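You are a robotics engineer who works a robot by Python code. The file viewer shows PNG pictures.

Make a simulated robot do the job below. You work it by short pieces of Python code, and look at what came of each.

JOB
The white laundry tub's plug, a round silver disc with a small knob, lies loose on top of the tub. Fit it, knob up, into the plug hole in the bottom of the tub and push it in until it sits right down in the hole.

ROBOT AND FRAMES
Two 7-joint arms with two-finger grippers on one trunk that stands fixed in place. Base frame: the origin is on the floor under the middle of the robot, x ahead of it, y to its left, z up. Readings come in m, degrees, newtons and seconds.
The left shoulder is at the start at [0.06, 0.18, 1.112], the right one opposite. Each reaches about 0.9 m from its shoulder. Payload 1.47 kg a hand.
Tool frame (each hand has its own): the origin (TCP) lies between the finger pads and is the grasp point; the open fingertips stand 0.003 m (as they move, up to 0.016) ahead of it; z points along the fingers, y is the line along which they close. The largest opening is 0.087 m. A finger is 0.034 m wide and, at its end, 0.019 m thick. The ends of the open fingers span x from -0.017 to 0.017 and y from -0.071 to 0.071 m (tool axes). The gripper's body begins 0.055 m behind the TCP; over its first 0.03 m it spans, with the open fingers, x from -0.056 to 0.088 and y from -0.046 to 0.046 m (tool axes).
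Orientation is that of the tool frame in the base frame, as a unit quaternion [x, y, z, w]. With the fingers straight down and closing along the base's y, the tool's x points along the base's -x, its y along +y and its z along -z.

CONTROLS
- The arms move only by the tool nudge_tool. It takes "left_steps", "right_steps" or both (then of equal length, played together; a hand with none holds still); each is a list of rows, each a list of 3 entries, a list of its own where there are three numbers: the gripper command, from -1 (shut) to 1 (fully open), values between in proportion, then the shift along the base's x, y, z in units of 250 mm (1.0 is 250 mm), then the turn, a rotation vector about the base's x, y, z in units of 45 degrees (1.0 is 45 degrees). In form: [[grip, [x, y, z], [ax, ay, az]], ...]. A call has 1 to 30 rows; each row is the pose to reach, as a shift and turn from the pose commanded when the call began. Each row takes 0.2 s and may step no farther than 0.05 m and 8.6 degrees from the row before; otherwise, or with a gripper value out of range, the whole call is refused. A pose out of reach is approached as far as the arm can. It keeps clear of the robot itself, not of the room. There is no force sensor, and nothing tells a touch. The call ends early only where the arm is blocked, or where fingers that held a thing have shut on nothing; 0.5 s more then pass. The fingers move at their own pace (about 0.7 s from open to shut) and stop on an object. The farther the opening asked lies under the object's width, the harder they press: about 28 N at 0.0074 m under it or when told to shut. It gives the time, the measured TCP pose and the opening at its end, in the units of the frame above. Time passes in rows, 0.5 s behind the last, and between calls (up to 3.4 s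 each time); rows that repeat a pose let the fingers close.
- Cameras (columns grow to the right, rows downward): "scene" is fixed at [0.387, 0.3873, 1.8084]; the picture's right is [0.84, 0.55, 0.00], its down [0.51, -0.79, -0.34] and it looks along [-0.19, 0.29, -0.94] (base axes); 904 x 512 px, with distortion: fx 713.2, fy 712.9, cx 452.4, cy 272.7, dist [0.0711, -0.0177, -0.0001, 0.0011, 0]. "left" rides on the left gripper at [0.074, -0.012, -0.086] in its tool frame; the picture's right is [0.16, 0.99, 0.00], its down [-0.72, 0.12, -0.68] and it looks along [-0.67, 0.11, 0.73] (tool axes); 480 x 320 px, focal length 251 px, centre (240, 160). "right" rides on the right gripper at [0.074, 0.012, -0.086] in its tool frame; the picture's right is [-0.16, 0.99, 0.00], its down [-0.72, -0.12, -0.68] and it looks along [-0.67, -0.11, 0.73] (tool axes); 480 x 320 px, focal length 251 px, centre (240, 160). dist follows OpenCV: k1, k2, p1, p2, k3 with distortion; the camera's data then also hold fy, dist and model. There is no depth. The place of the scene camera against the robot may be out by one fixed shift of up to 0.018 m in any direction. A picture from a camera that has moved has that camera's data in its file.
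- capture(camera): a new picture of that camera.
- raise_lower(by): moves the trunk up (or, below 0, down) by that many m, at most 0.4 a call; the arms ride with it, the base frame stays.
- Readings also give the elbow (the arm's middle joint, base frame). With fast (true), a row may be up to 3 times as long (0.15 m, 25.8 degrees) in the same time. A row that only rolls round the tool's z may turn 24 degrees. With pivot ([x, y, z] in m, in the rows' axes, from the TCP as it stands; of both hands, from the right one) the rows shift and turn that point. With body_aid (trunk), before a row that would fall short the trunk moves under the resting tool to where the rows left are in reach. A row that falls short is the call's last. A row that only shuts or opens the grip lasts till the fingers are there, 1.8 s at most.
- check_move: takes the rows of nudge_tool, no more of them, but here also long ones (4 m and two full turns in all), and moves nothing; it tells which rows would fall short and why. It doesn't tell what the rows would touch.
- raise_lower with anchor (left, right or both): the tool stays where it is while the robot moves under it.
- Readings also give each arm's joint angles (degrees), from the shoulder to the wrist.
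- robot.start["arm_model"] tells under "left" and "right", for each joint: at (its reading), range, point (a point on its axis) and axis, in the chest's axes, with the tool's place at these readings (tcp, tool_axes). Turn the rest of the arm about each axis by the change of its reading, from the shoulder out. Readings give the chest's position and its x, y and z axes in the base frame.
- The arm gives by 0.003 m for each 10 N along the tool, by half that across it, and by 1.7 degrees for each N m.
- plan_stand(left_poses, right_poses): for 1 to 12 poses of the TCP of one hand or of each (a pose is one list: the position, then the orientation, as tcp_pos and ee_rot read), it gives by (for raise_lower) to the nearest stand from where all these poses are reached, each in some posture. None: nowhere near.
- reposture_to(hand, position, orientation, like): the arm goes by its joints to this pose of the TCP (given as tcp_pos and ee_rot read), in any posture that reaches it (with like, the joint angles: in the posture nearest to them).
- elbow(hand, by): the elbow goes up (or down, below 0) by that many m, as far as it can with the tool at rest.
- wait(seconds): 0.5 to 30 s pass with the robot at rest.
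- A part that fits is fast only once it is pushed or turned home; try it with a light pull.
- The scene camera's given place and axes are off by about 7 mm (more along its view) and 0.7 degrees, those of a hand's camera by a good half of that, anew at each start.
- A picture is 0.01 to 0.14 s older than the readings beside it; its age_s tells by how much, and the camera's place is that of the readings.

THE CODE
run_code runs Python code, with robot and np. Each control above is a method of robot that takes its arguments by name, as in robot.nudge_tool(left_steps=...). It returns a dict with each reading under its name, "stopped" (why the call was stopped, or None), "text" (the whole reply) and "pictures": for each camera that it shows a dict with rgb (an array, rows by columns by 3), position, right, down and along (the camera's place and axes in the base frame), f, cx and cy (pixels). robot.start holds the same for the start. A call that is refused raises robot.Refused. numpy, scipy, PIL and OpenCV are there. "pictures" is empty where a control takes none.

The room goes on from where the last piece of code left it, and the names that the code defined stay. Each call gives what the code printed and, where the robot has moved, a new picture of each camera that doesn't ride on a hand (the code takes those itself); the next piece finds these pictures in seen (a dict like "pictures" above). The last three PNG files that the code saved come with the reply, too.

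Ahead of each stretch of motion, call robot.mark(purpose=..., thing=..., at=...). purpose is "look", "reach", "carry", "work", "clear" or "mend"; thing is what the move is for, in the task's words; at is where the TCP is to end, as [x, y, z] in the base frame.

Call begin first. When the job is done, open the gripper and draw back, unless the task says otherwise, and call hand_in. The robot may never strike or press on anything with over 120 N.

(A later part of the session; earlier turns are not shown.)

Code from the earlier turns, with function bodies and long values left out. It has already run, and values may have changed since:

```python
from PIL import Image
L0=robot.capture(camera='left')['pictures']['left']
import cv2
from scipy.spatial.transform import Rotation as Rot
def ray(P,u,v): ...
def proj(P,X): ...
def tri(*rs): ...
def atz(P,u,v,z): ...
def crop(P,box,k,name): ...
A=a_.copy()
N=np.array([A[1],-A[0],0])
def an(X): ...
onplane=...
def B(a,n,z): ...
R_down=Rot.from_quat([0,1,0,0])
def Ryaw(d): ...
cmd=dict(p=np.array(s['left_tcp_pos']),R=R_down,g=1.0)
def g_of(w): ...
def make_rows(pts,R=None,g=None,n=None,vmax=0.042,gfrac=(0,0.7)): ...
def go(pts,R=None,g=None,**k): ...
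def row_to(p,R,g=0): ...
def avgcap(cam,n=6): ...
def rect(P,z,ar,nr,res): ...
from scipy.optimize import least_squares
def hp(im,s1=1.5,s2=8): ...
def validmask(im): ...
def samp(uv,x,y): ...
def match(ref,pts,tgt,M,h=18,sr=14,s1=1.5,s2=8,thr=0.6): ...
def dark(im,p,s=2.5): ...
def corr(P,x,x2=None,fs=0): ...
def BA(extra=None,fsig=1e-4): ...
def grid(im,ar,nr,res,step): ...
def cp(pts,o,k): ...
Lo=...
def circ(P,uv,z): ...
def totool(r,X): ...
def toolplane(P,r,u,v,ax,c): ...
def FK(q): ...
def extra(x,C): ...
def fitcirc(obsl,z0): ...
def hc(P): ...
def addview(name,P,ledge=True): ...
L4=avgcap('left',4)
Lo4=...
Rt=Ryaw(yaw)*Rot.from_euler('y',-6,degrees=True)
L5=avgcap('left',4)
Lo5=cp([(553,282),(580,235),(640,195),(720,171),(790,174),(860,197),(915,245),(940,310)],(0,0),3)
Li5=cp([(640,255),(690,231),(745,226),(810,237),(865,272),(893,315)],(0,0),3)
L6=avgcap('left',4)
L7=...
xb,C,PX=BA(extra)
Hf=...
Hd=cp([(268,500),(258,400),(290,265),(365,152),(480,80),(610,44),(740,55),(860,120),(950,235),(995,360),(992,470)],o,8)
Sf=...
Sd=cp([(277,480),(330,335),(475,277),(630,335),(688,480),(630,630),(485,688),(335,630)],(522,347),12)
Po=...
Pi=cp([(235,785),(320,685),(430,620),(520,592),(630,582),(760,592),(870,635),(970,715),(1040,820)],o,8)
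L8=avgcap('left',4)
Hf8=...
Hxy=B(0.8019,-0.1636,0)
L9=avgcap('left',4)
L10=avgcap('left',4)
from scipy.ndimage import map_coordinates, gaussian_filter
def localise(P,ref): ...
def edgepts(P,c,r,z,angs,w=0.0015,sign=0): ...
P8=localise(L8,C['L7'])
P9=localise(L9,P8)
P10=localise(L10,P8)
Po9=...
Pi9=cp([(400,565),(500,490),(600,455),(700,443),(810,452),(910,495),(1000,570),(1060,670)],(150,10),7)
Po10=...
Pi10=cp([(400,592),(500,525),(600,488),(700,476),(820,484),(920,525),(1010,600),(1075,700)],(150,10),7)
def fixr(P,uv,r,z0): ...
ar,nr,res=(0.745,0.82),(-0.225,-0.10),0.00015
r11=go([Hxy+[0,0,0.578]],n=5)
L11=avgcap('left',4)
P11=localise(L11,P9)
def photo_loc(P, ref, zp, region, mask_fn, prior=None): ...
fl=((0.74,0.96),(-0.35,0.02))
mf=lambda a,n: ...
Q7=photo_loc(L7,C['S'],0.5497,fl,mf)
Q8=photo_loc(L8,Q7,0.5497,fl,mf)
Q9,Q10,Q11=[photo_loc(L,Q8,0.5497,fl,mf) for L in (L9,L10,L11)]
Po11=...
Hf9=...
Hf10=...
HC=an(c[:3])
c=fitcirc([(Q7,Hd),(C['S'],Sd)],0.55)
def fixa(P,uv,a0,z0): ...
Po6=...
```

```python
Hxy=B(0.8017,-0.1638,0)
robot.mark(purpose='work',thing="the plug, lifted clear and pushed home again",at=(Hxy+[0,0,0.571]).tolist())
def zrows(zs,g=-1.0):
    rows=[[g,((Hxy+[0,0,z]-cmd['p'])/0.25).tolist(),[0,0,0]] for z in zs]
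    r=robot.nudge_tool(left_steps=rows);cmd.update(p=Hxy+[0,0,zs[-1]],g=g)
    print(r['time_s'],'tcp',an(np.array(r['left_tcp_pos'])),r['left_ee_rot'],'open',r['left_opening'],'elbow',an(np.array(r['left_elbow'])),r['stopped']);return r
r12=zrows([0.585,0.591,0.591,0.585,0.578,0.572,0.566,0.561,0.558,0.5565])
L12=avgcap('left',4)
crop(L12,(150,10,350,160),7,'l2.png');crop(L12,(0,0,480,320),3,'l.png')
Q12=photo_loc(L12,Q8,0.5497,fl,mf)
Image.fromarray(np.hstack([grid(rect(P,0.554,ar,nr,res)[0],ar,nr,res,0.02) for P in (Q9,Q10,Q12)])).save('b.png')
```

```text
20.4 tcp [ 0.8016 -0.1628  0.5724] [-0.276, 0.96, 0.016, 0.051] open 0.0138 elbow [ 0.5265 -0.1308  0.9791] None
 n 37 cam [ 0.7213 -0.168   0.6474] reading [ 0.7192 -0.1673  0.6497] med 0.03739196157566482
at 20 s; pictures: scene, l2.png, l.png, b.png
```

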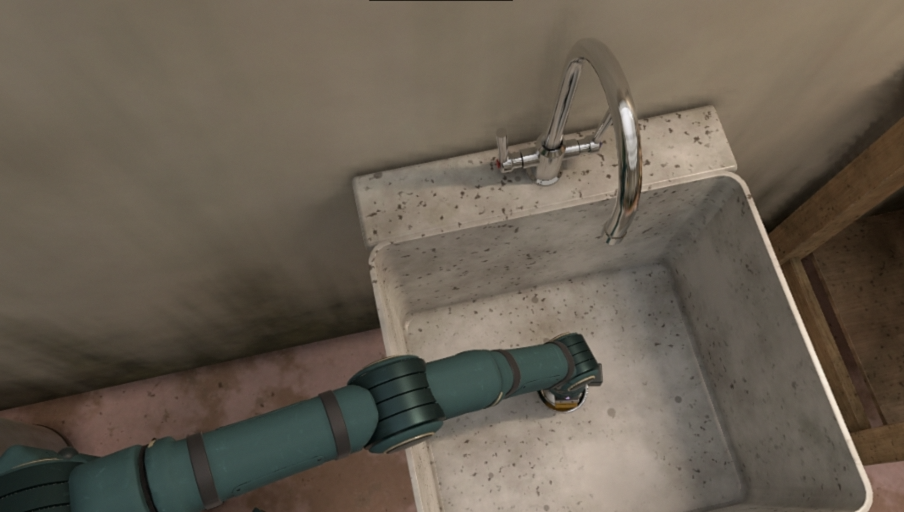

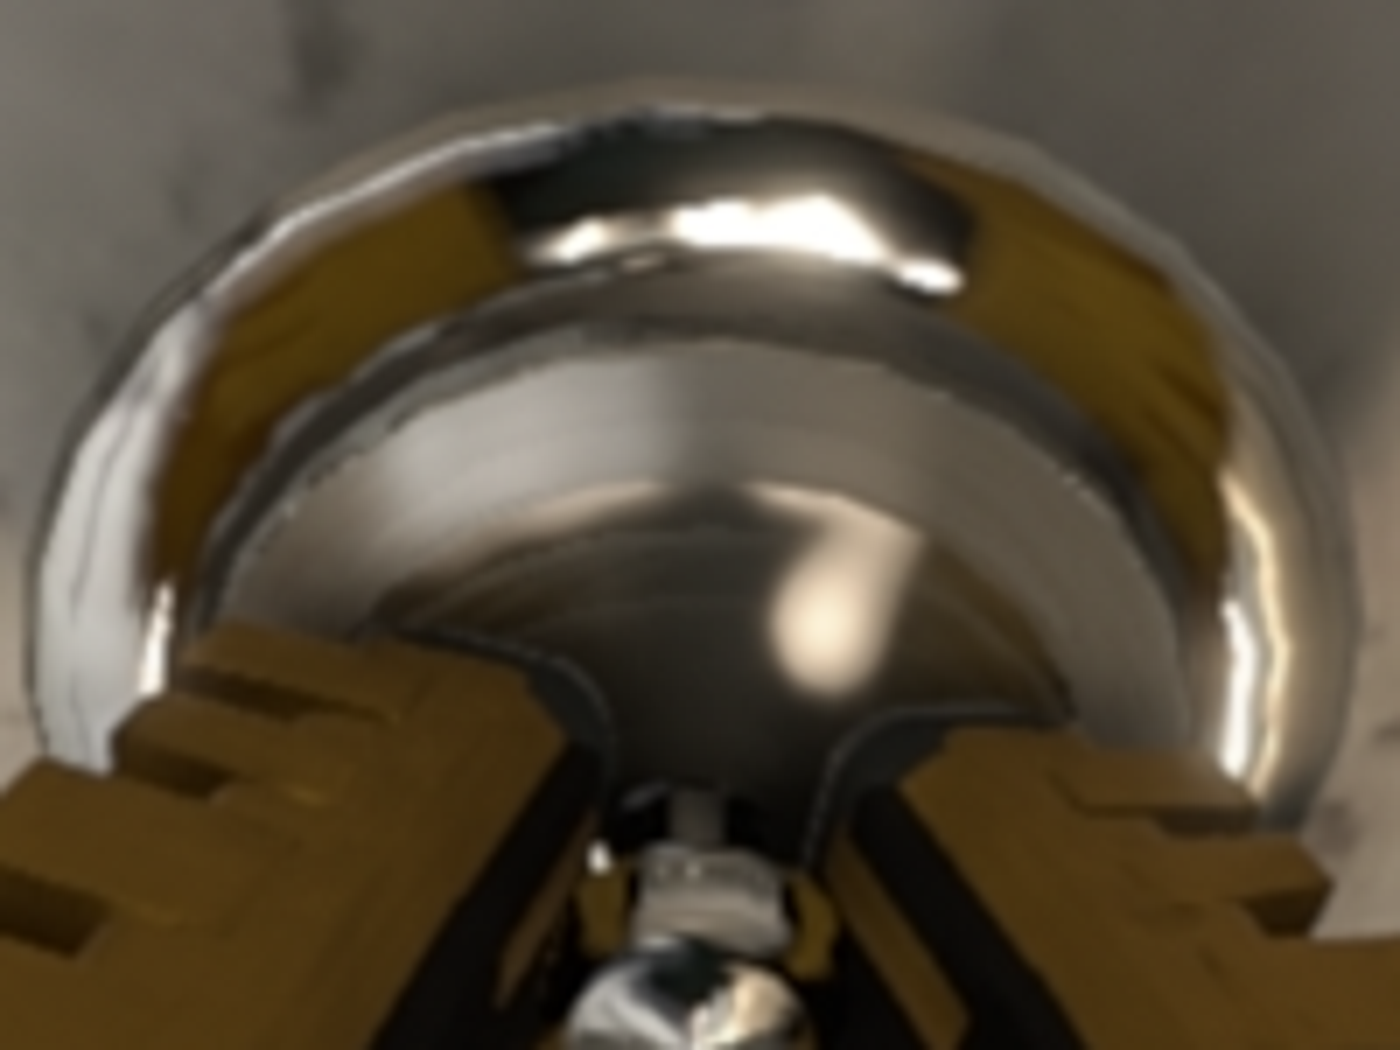

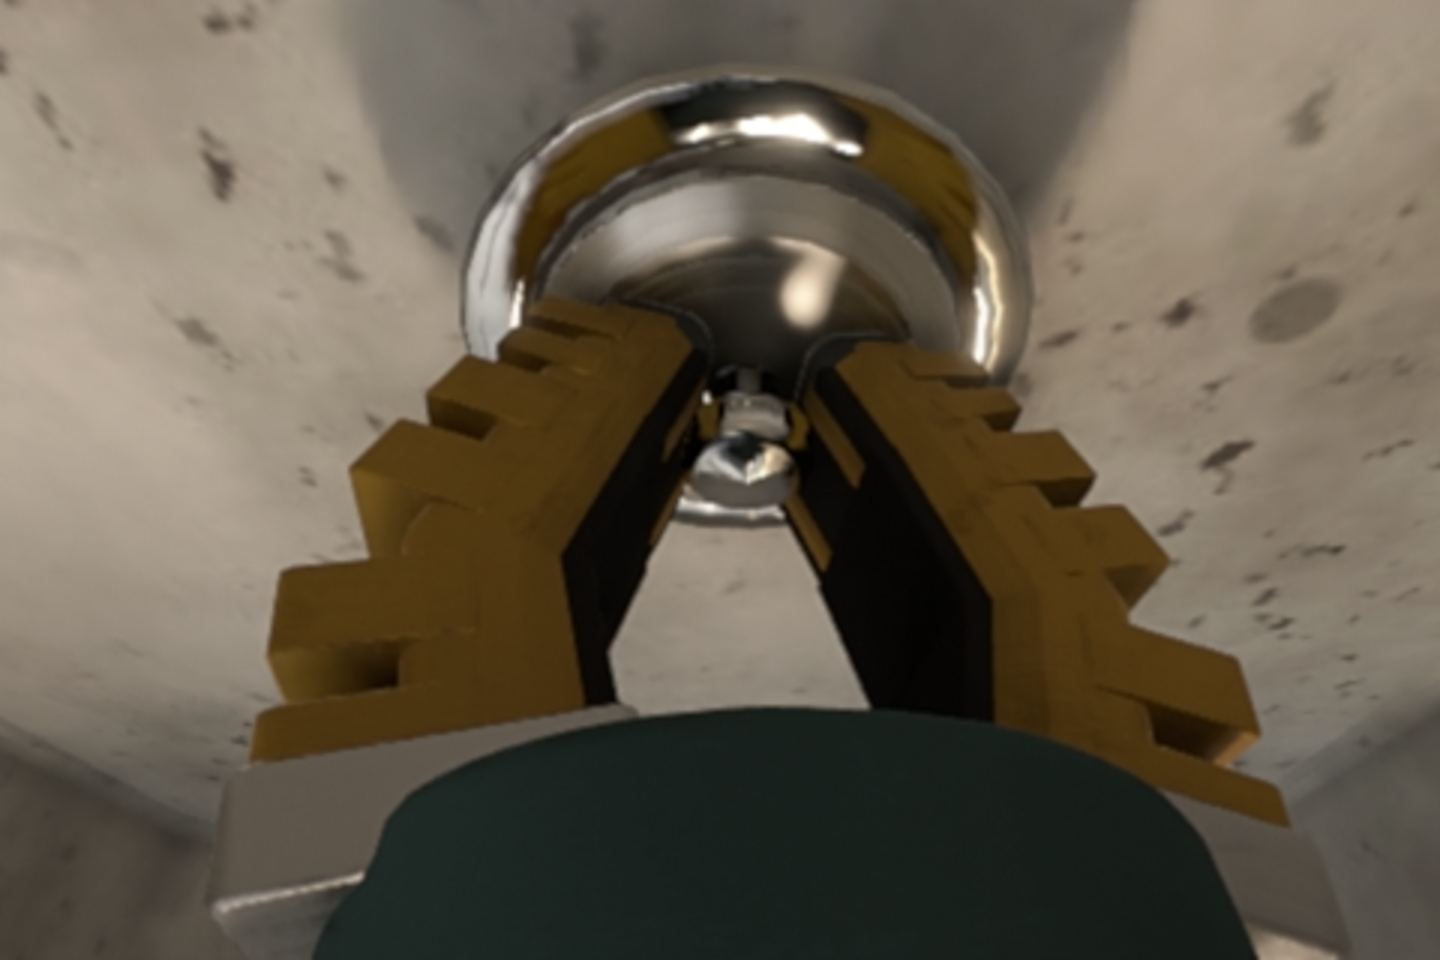

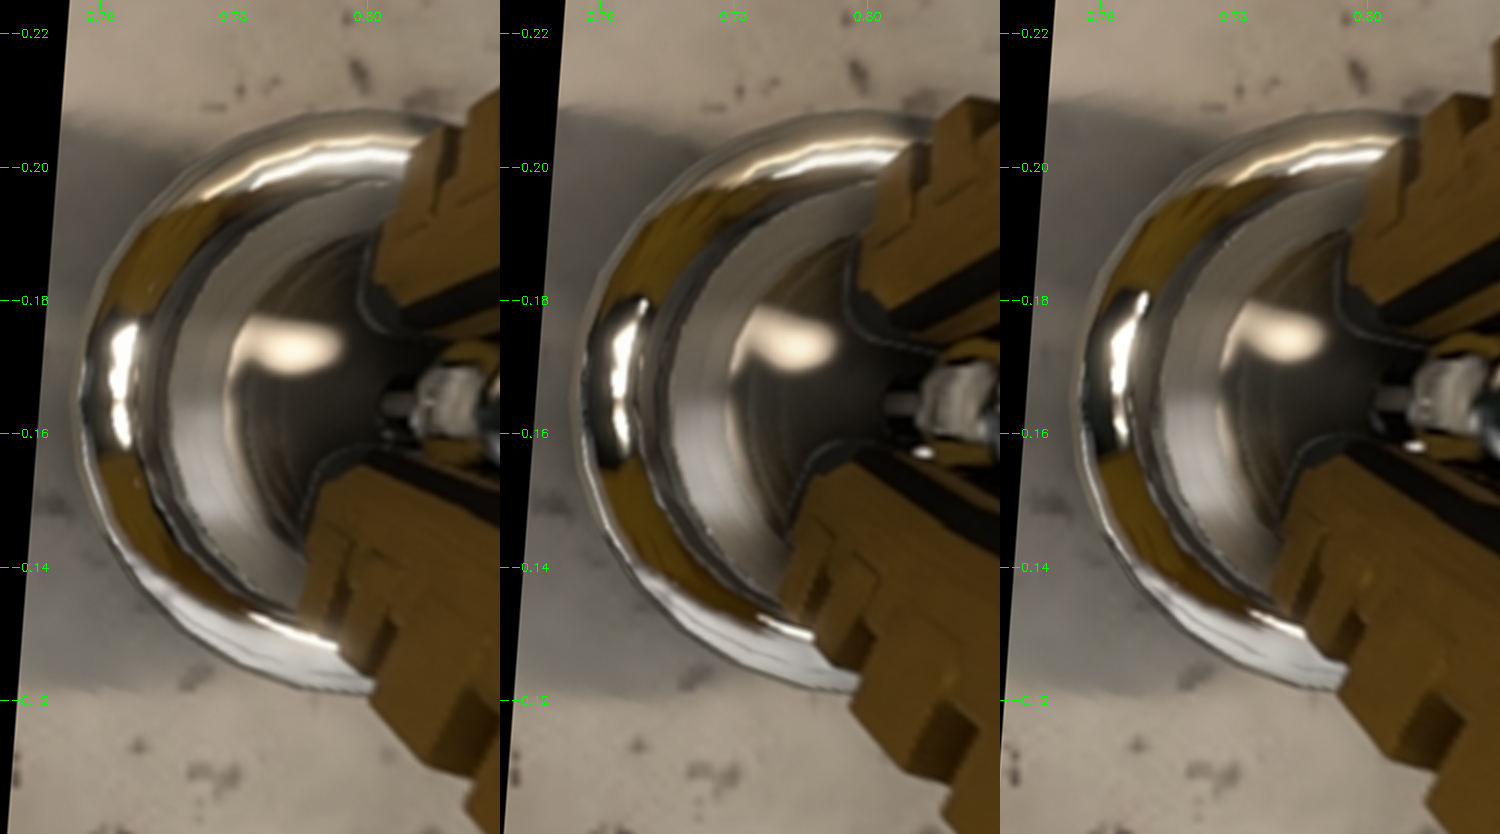

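```python
robot.mark(purpose='work',thing="the plug, checked with a light pull",at=(Hxy+[0,0,0.576]).tolist())
r13=zrows([0.561,0.567,0.572,0.5745,0.5755])
L13=avgcap('left',4)
crop(L13,(150,10,350,160),7,'l2.png')
Q13=photo_loc(L13,Q8,0.5497,fl,mf)
Image.fromarray(np.hstack([grid(rect(P,0.554,ar,nr,res)[0],ar,nr,res,0.02) for P in (Q11,Q12,Q13)])).save('b.png')
```

```text
21.8 tcp [ 0.8023 -0.1641  0.5763] [-0.276, 0.96, 0.018, 0.051] open 0.0091 elbow [ 0.5298 -0.1339  0.9906] None
 n 38 cam [ 0.7206 -0.1686  0.6517] reading [ 0.7189 -0.168   0.6549] med 0.025845267777768303
at 22 s; pictures: scene, l2.png, b.png
```

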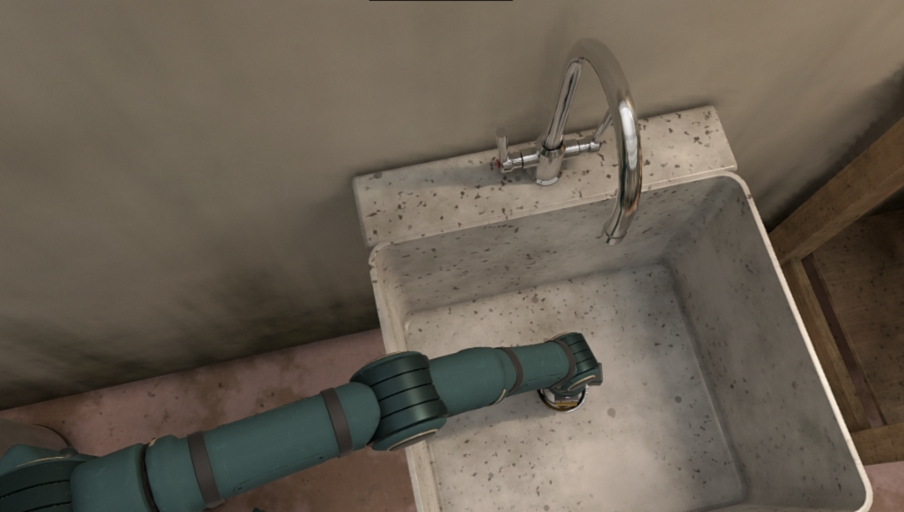

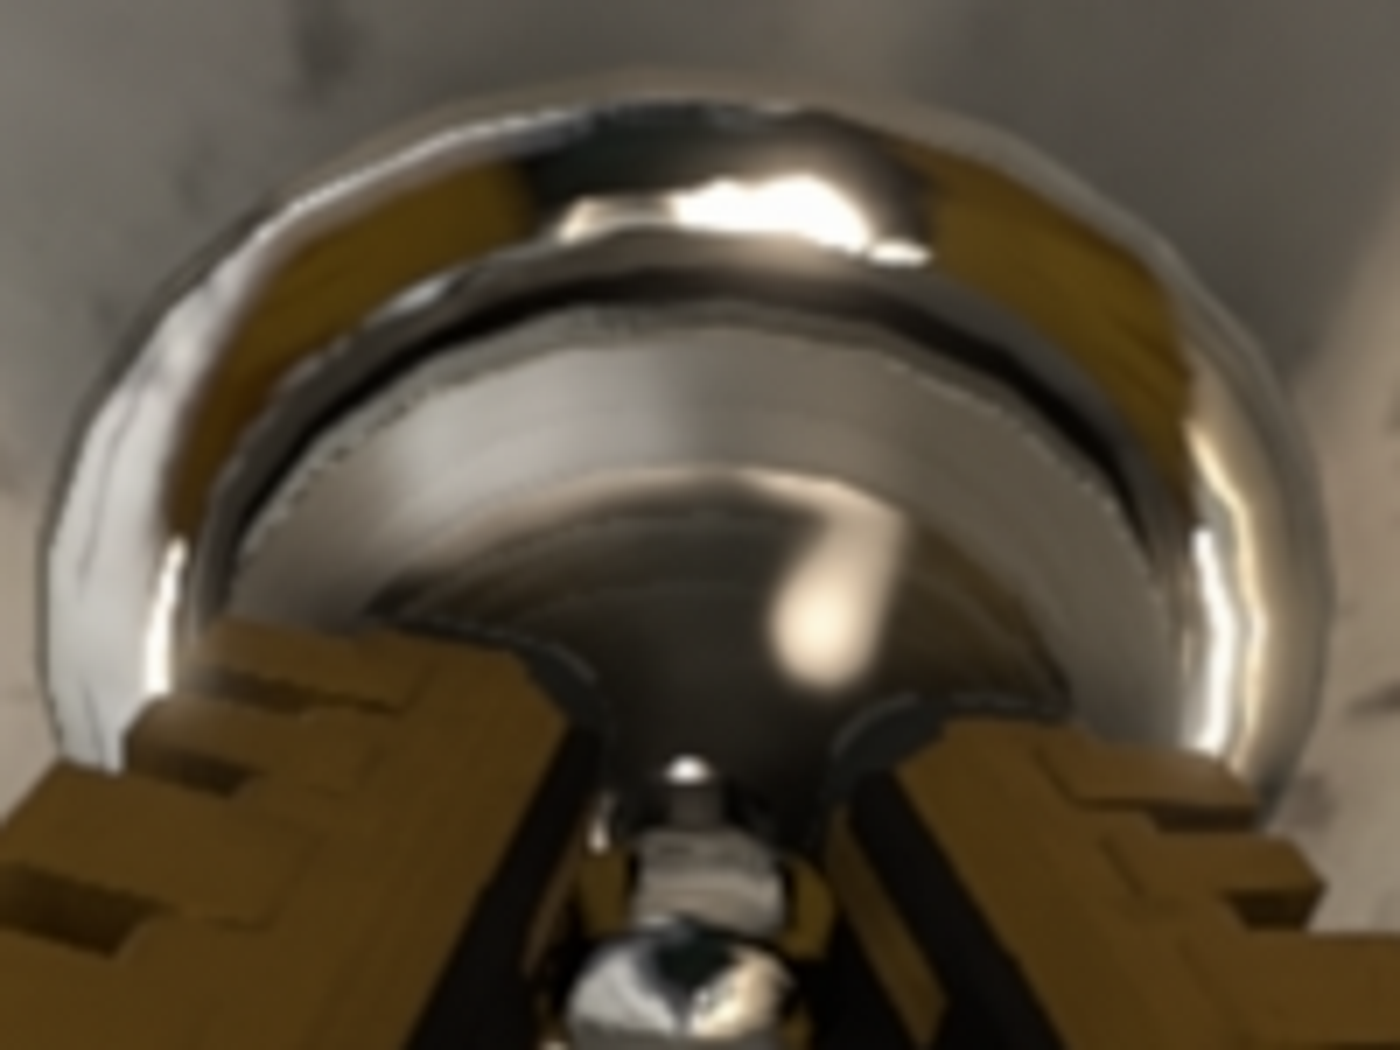

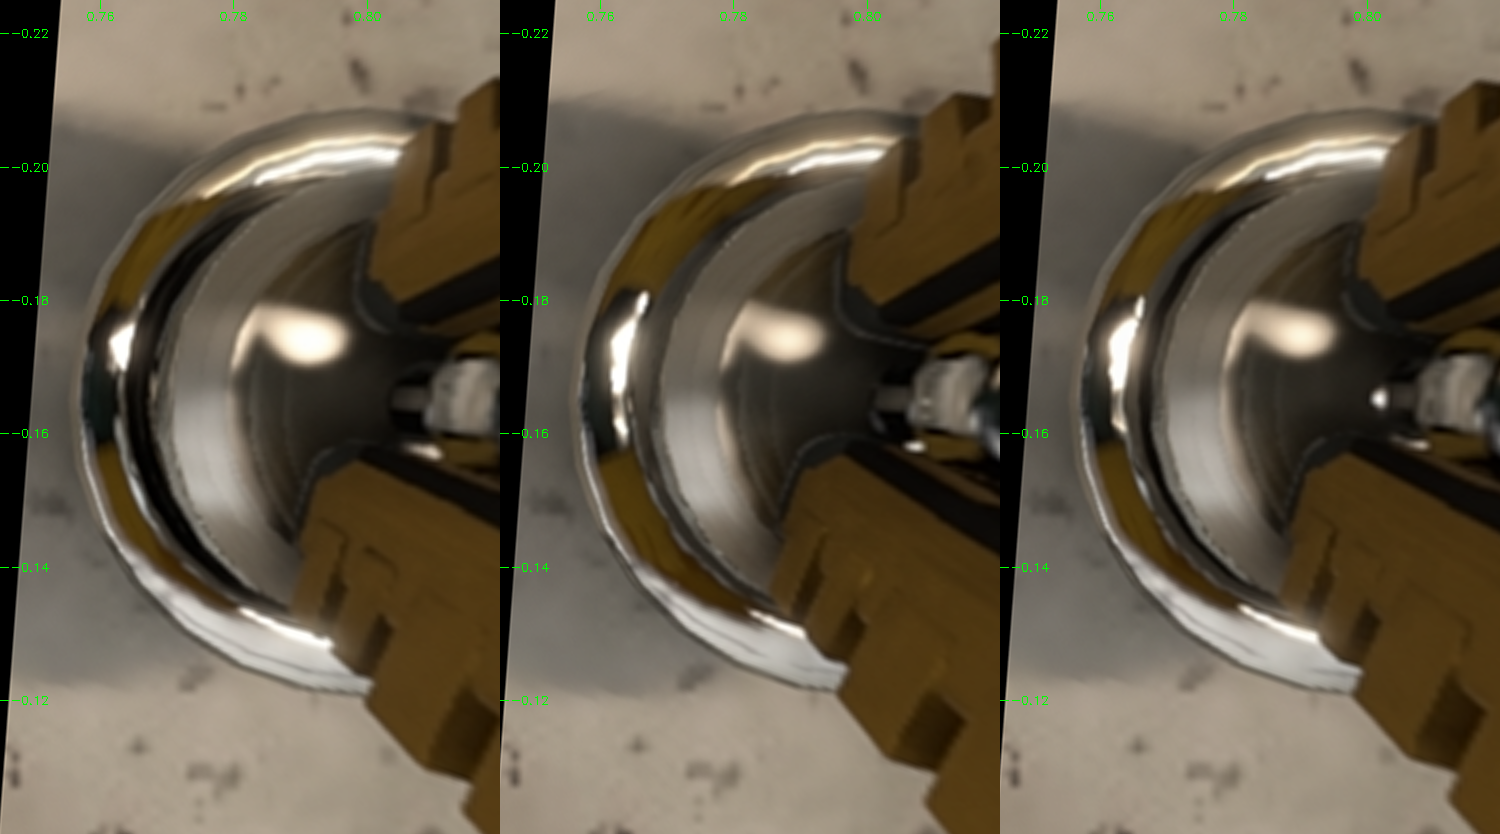

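```python
def zc(P,box,k,gam=0.8):
    im=np.array(Image.fromarray(P['rgb']).crop(box).resize(((box[2]-box[0])*k,(box[3]-box[1])*k),Image.BICUBIC));return (255*(im/255.)**gam).astype(np.uint8)
ims=[]
for nm,P in (('L5',L5),('L6',L6),('L7',L7),('L9',L9),('L10',L10),('L11',L11),('L12',L12),('L13',L13)):
    im=zc(P,(220,108,276,184),8);cv2.putText(im,nm,(5,20),0,0.7,(0,255,0),2);ims.append(im)
Image.fromarray(np.vstack([np.hstack(ims[:4]),np.hstack(ims[4:])])).save('a.png')
```

```text
at 22 s; pictures: a.png
```

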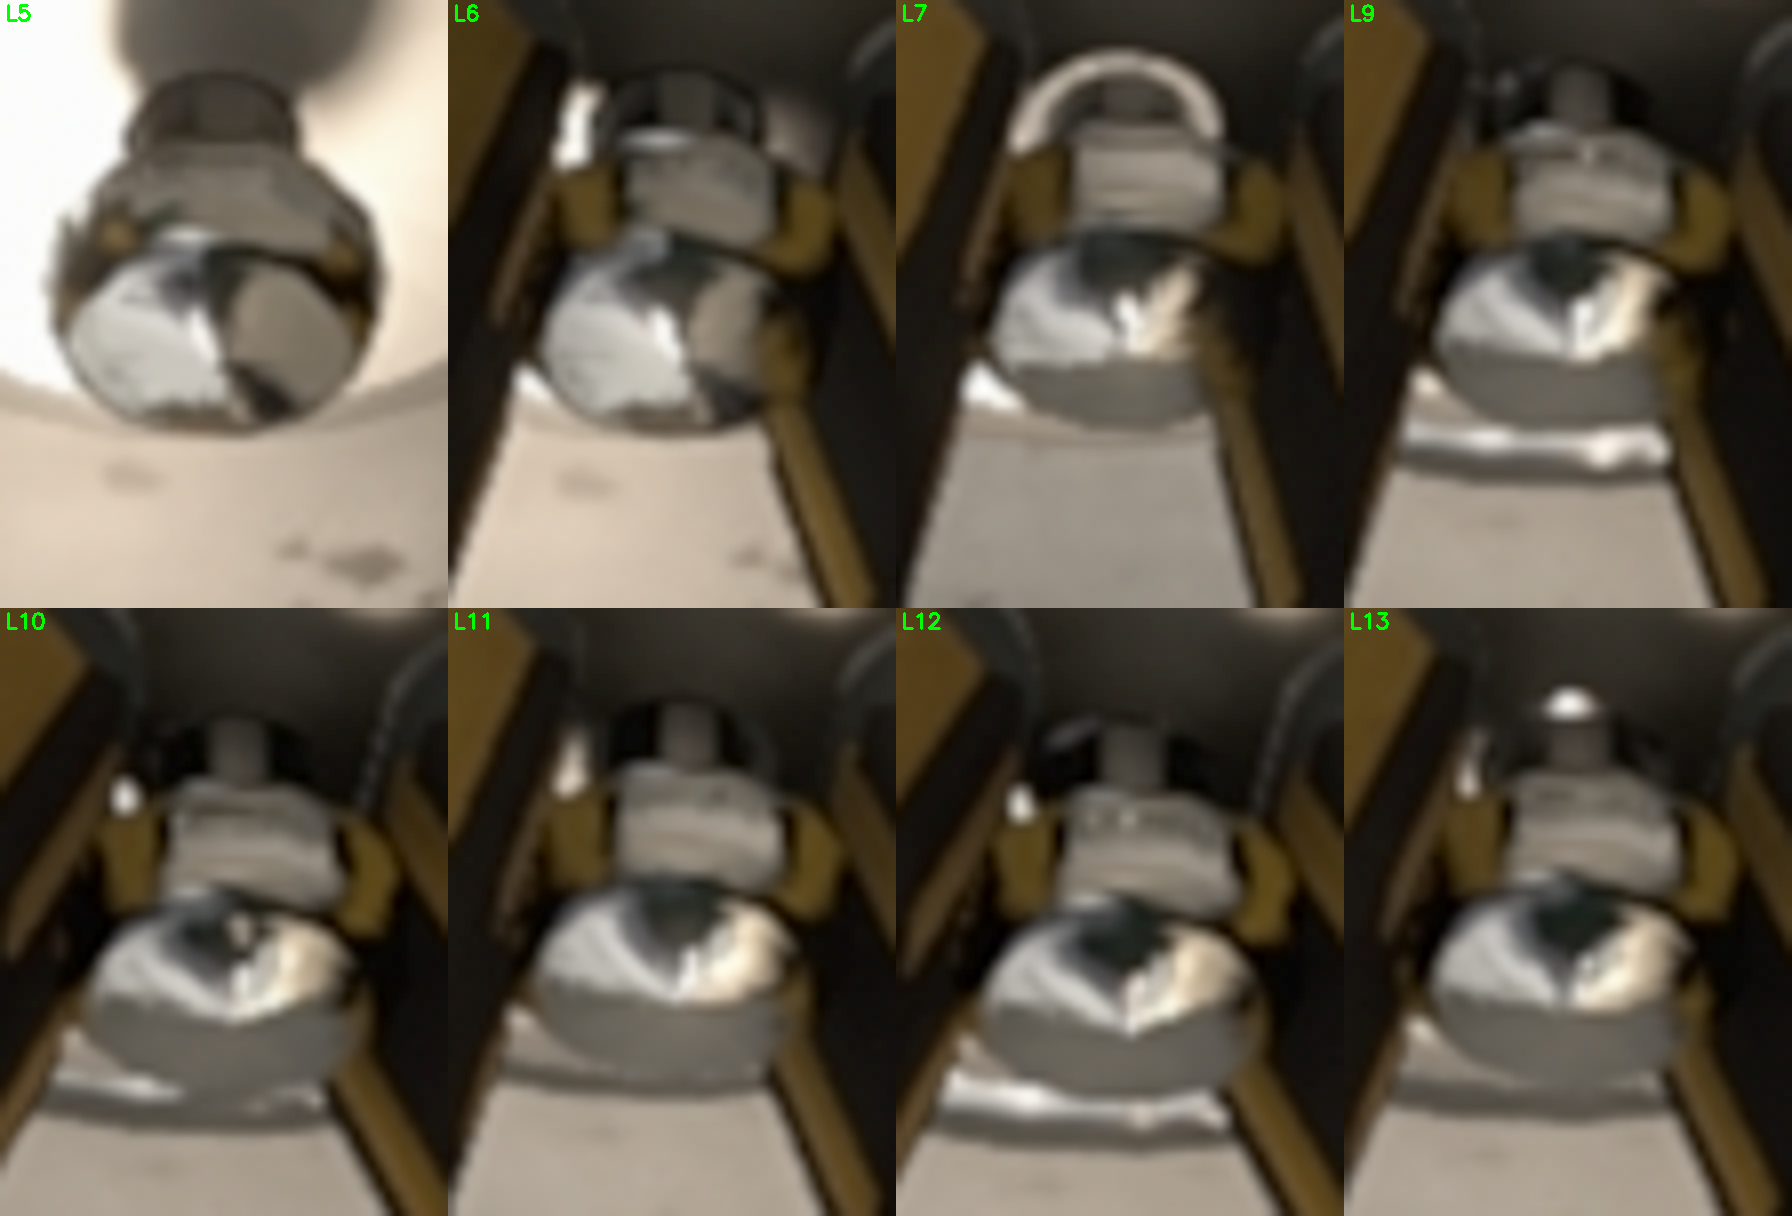

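```python
o2=(220,108)
Po12=cp([(228,585),(285,515),(345,470),(450,400),(570,357),(700,338),(850,347),(985,402),(1100,497),(1165,600),(1190,715)],(150,10),7)
Po13=cp([(238,570),(345,450),(450,385),(570,343),(700,325),(850,335),(985,388),(1100,485),(1160,590),(1182,705)],(150,10),7)
Po5=cp([(105,435),(185,320),(290,232),(430,172),(600,140),(780,143),(930,197),(1050,290),(1125,400),(1156,530)],(170,40),8)
data={'L5':(hc(L5),Po5,[(0,400),(60,418),(110,428),(340,427),(400,413),(445,398)],(222,365),0.8602),
'L6':(C['L6'],Po6,[(65,415),(110,427)],(238,365),0.8602),
'L7':(Q7,Po,[(65,428),(150,440),(300,436)],(232,356),0.5497),
'L9':(Q9,Po9,[(65,420),(130,429),(300,427)],(232,358),0.5497),
'L10':(Q10,Po10,[(60,457),(115,466)],(237,413),0.5497),
'L11':(Q11,Po11,[(60,450),(115,460)],(232,393),0.5497),
'L12':(Q12,Po12,[(60,461),(115,470)],(236,422),0.5497),
'L13':(Q13,Po13,[(60,452),(115,463)],(228,400),0.5497)}
def posefit(P,near,far,apex,r=None,hk=None,flat=False,z0=0.555):
    uv=np.vstack([near,cp(far,o2,8)]);ap=cp([apex],o2,8)[0];c0=np.mean([atz(P,*p,z0) for p in uv],0)
    def f(x):
        n=np.array([0,0,1.])+x[3]*A+x[4]*N;n/=np.linalg.norm(n);c=x[:3]
        e=[np.linalg.norm(onplane(P,*p,n,c@n)-c)-x[5] for p in uv]
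        return np.r_[np.array(e)/0.0002,(proj(P,c+x[6]*n)[0]-ap)/0.4,(x[5]-r)/1e-5,(x[3:5]/1e-4 if flat else [(x[6]-hk)/1e-5])]
    so=least_squares(f,np.r_[c0,0,0,0.0338,0.022],x_scale=0.001);return so.x,np.std(so.fun)
x,_=posefit(*data['L5'][:4],r=0.0338,flat=True,z0=0.864);hk=x[6];print('knob height',hk)
for k,d in data.items():
    x,sd=posefit(*d[:4],r=0.0338,hk=hk,z0=d[0]['position'][2]-0.1)
    print(k,an(x[:3]),'above surface %.4f'%(x[2]-d[4]),'tilt deg',np.degrees(x[3:5]).round(1),round(sd,2))
print('hole',HC)
```

```text
knob height 0.023558364094262808
L5 [ 0.6232 -0.4173  0.8651] above surface 0.0049 tilt deg [0.2 0.1] 1.07
L6 [ 0.6214 -0.4182  0.8651] above surface 0.0049 tilt deg [ 0.7 -0.5] 0.77
L7 [ 0.8048 -0.1637  0.6112] above surface 0.0615 tilt deg [-1.3 -1. ] 0.68
L9 [ 0.8035 -0.1639  0.5541] above surface 0.0044 tilt deg [ 0.1 -0.6] 1.43
L10 [ 0.8043 -0.1642  0.5534] above surface 0.0037 tilt deg [-0.1 -0.2] 1.19
L11 [ 0.8019 -0.1647  0.5582] above surface 0.0085 tilt deg [-0.4 -0. ] 1.5
L12 [ 0.8028 -0.165   0.5534] above surface 0.0037 tilt deg [ 0.4 -0.6] 1.26
L13 [ 0.802  -0.1655  0.556 ] above surface 0.0063 tilt deg [-0.7  0.2] 1.1
hole [ 0.8031 -0.1645  0.5499]
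at 22 s; pictures: none, as the robot has not moved
```

```python
Hxy=B(0.8024,-0.1631,0)
robot.mark(purpose='work',thing="the plug, lifted clear and pushed home again",at=(Hxy+[0,0,0.572]).tolist())
r14=zrows([0.587,0.600,0.604,0.597,0.586,0.577,0.570,0.564,0.559,0.556])
L14=avgcap('left',4);Q14=photo_loc(L14,Q8,0.5497,fl,mf);print('give',Q14['position'][2]-cmd['p'][2]-0.0763)
if r14['stopped'] is None:
    robot.mark(purpose='work',thing="the plug, checked with a light pull",at=(Hxy+[0,0,0.574]).tolist())
    r15=zrows([0.561,0.567,0.571,0.573,0.574])
    L15=avgcap('left',4);Q15=photo_loc(L15,Q8,0.5497,fl,mf);print('give',Q15['position'][2]-cmd['p'][2]-0.0763)
    crop(L14,(150,10,350,190),7,'l.png');crop(L15,(150,10,350,190),7,'l2.png')
    Image.fromarray(np.hstack([grid(rect(P,0.554,ar,nr,res)[0],ar,nr,res,0.02) for P in (Q13,Q14,Q15)])).save('b.png')
```

```text
24.0 tcp [ 0.8024 -0.1634  0.5718] [-0.276, 0.96, 0.016, 0.052] open 0.0124 elbow [ 0.5283 -0.1339  0.9757] None
 n 37 cam [ 0.7219 -0.1676  0.6477] reading [ 0.7209 -0.1663  0.6508] med 0.03659630578368933
give 0.015378001840259087
25.1 tcp [ 0.801  -0.1604  0.5737] [-0.275, 0.96, 0.015, 0.052] open 0.0091 elbow [ 0.5273 -0.1295  0.989 ] None
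 n 37 cam [ 0.7207 -0.1671  0.6497] reading [ 0.7195 -0.1666  0.653 ] med 0.025758318936595973
give -0.000575185989640542
at 25 s; pictures: scene, l.png, l2.png, b.png
```

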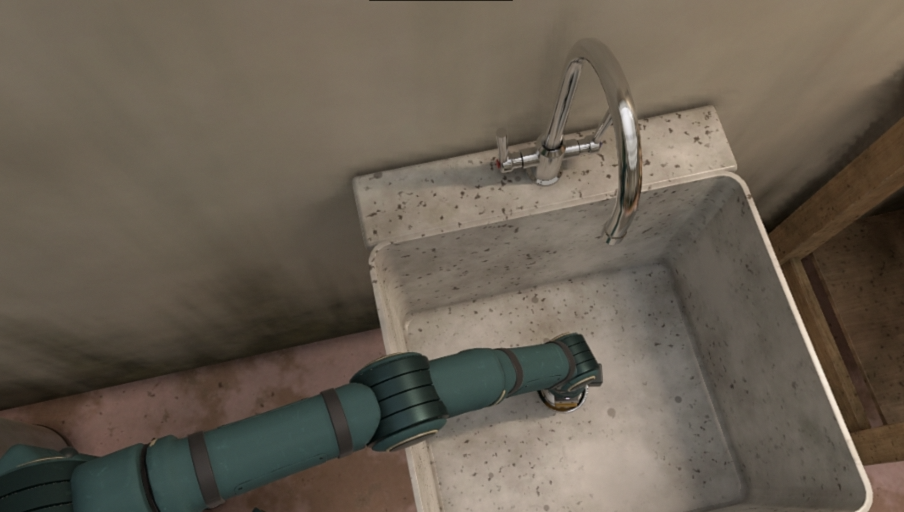

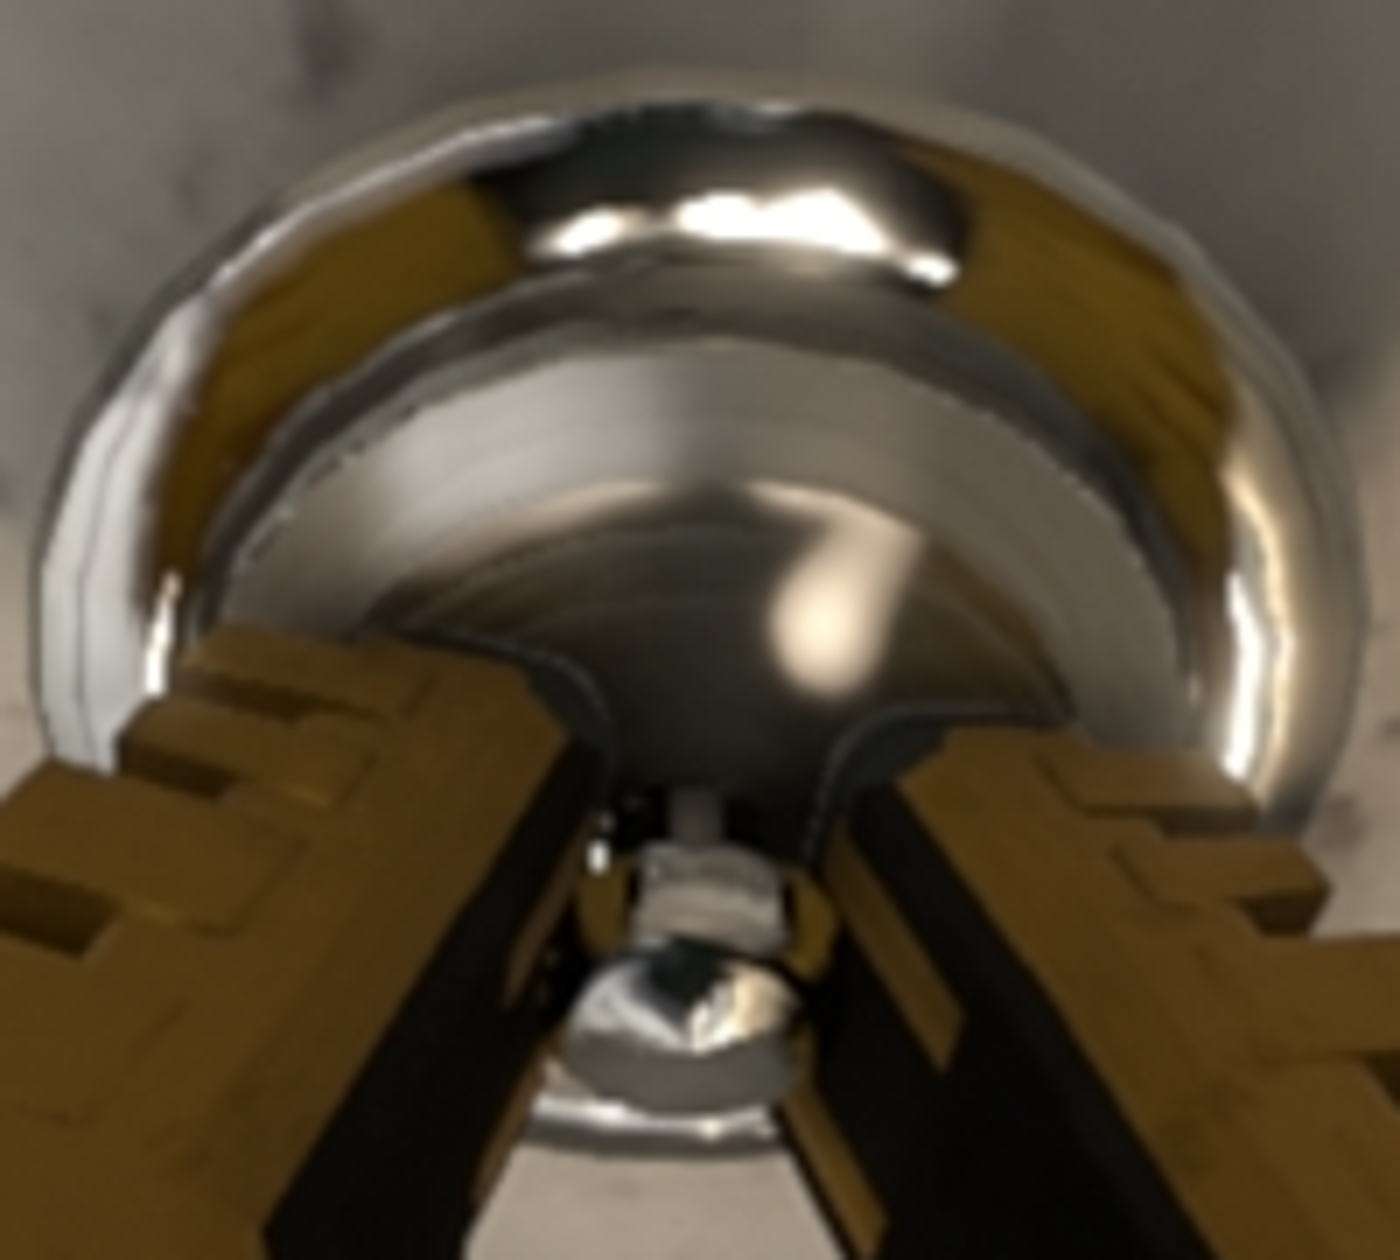

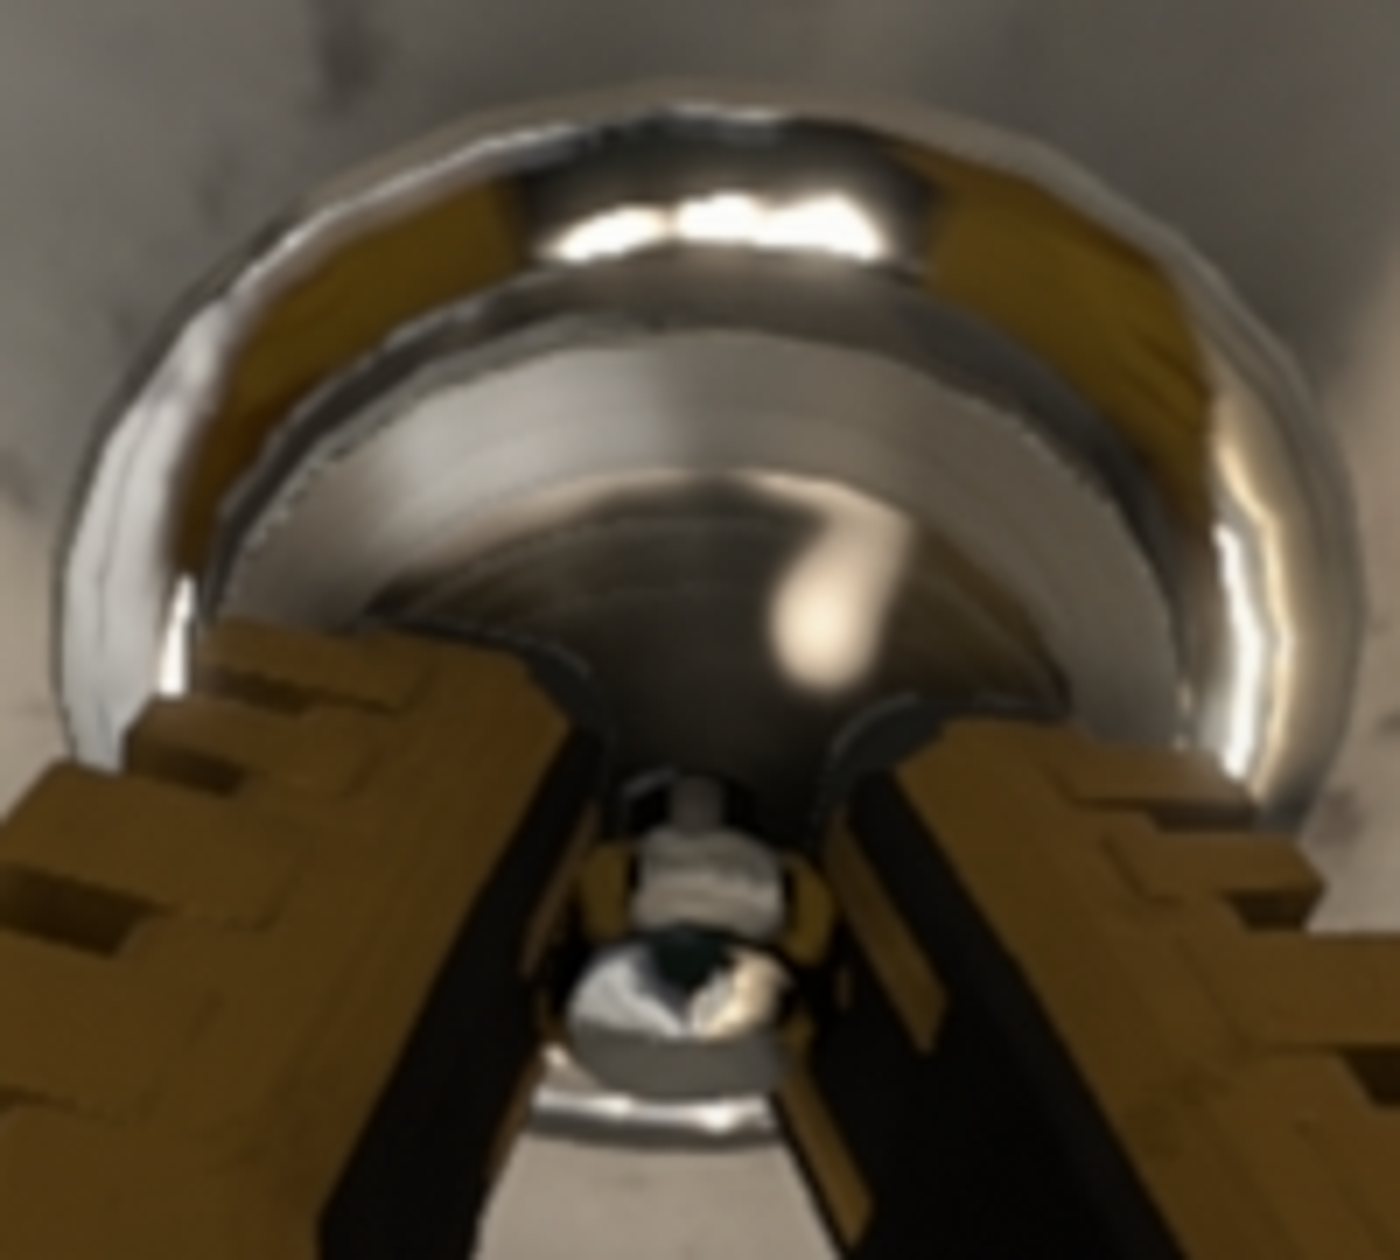

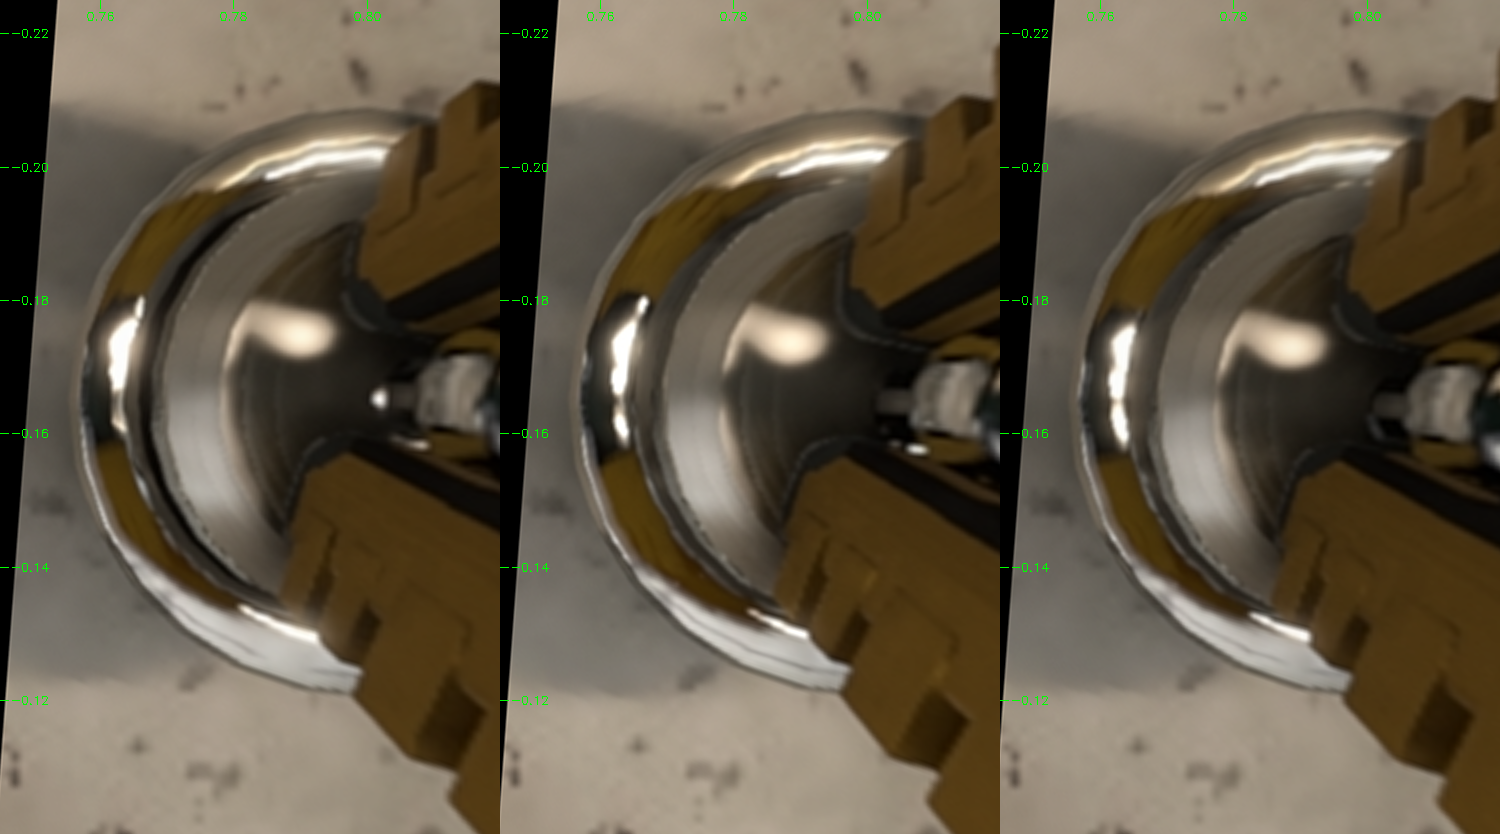

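```python
r16=robot.wait(seconds=0.6)
L16=avgcap('left',4);Q16=photo_loc(L16,Q8,0.5497,fl,mf)
def M_(P): return np.array([P['right'],P['down'],P['along']]).T
# tool pose in camera axes, from the nominal mount and its correction
Pn=corr(dict(position=np.array([0.074,-0.012,-0.086]),right=R_down.inv().apply(L0['right']),down=R_down.inv().apply(L0['down']),along=R_down.inv().apply(L0['along']),f=251.2),xb[6:12])
tc=-M_(Pn).T@Pn['position']
for nm,Q,c in (('7',Q7,(0.8025,-0.1627,0.635)),('8',Q8,(0.8018,-0.1625,0.586)),('9',Q9,(0.8019,-0.1636,0.572)),('10',Q10,(0.8019,-0.1636,0.5635)),('11',Q11,(0.8019,-0.1636,0.578)),('12',Q12,(0.8017,-0.1638,0.5565)),('13',Q13,(0.8017,-0.1638,0.5755)),('14',Q14,(0.8024,-0.1631,0.556)),('15',Q15,(0.8024,-0.1631,0.574)),('16',Q16,(0.8024,-0.1631,0.574))):
    t=an(Q['position']+M_(Q)@tc);Rq=Rot.from_matrix(M_(Q)@M_(Pn).T)
    print(nm,t,((t-c)*1000).round(1),an((Rq*Rt.inv()).as_rotvec(degrees=True)).round(2))
crop(L16,(150,10,350,190),7,'l2.png')
Image.fromarray(np.hstack([grid(rect(P,0.554,ar,nr,res)[0],ar,nr,res,0.02) for P in (Q14,Q15,Q16)])).save('b.png')
```

```text
n 37 cam [ 0.7209 -0.167   0.6499] reading [ 0.7197 -0.1666  0.6531] med 0.024795162015735173
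7 [ 0.8038 -0.1633  0.6339] [ 1.3 -0.6 -1.1] [0.06 0.2  0.03]
8 [ 0.8036 -0.1629  0.5846] [ 1.8 -0.4 -1.4] [0.02 0.21 0.05]
9 [ 0.804  -0.1633  0.5753] [2.1 0.3 3.3] [0.1  0.41 0.04]
10 [ 0.8048 -0.1633  0.5708] [2.9 0.3 7.3] [0.   0.48 0.06]
11 [ 0.8024 -0.164   0.5766] [ 0.5 -0.4 -1.4] [0.02 0.2  0.04]
12 [ 0.8036 -0.1642  0.5699] [ 1.9 -0.4 13.4] [-0.02  0.34  0.13]
13 [ 0.8027 -0.1647  0.574 ] [ 1.  -0.9 -1.5] [0.03 0.2  0.03]
14 [ 0.804  -0.1638  0.57  ] [ 1.6 -0.7 14. ] [-0.02  0.22  0.13]
15 [ 0.8028 -0.1631  0.572 ] [ 0.4 -0.  -2. ] [-0.01  0.18  0.06]
16 [ 0.803  -0.1631  0.5721] [ 0.6  0.  -1.9] [0.03 0.19 0.04]
at 26 s; pictures: scene, l2.png, b.png
```

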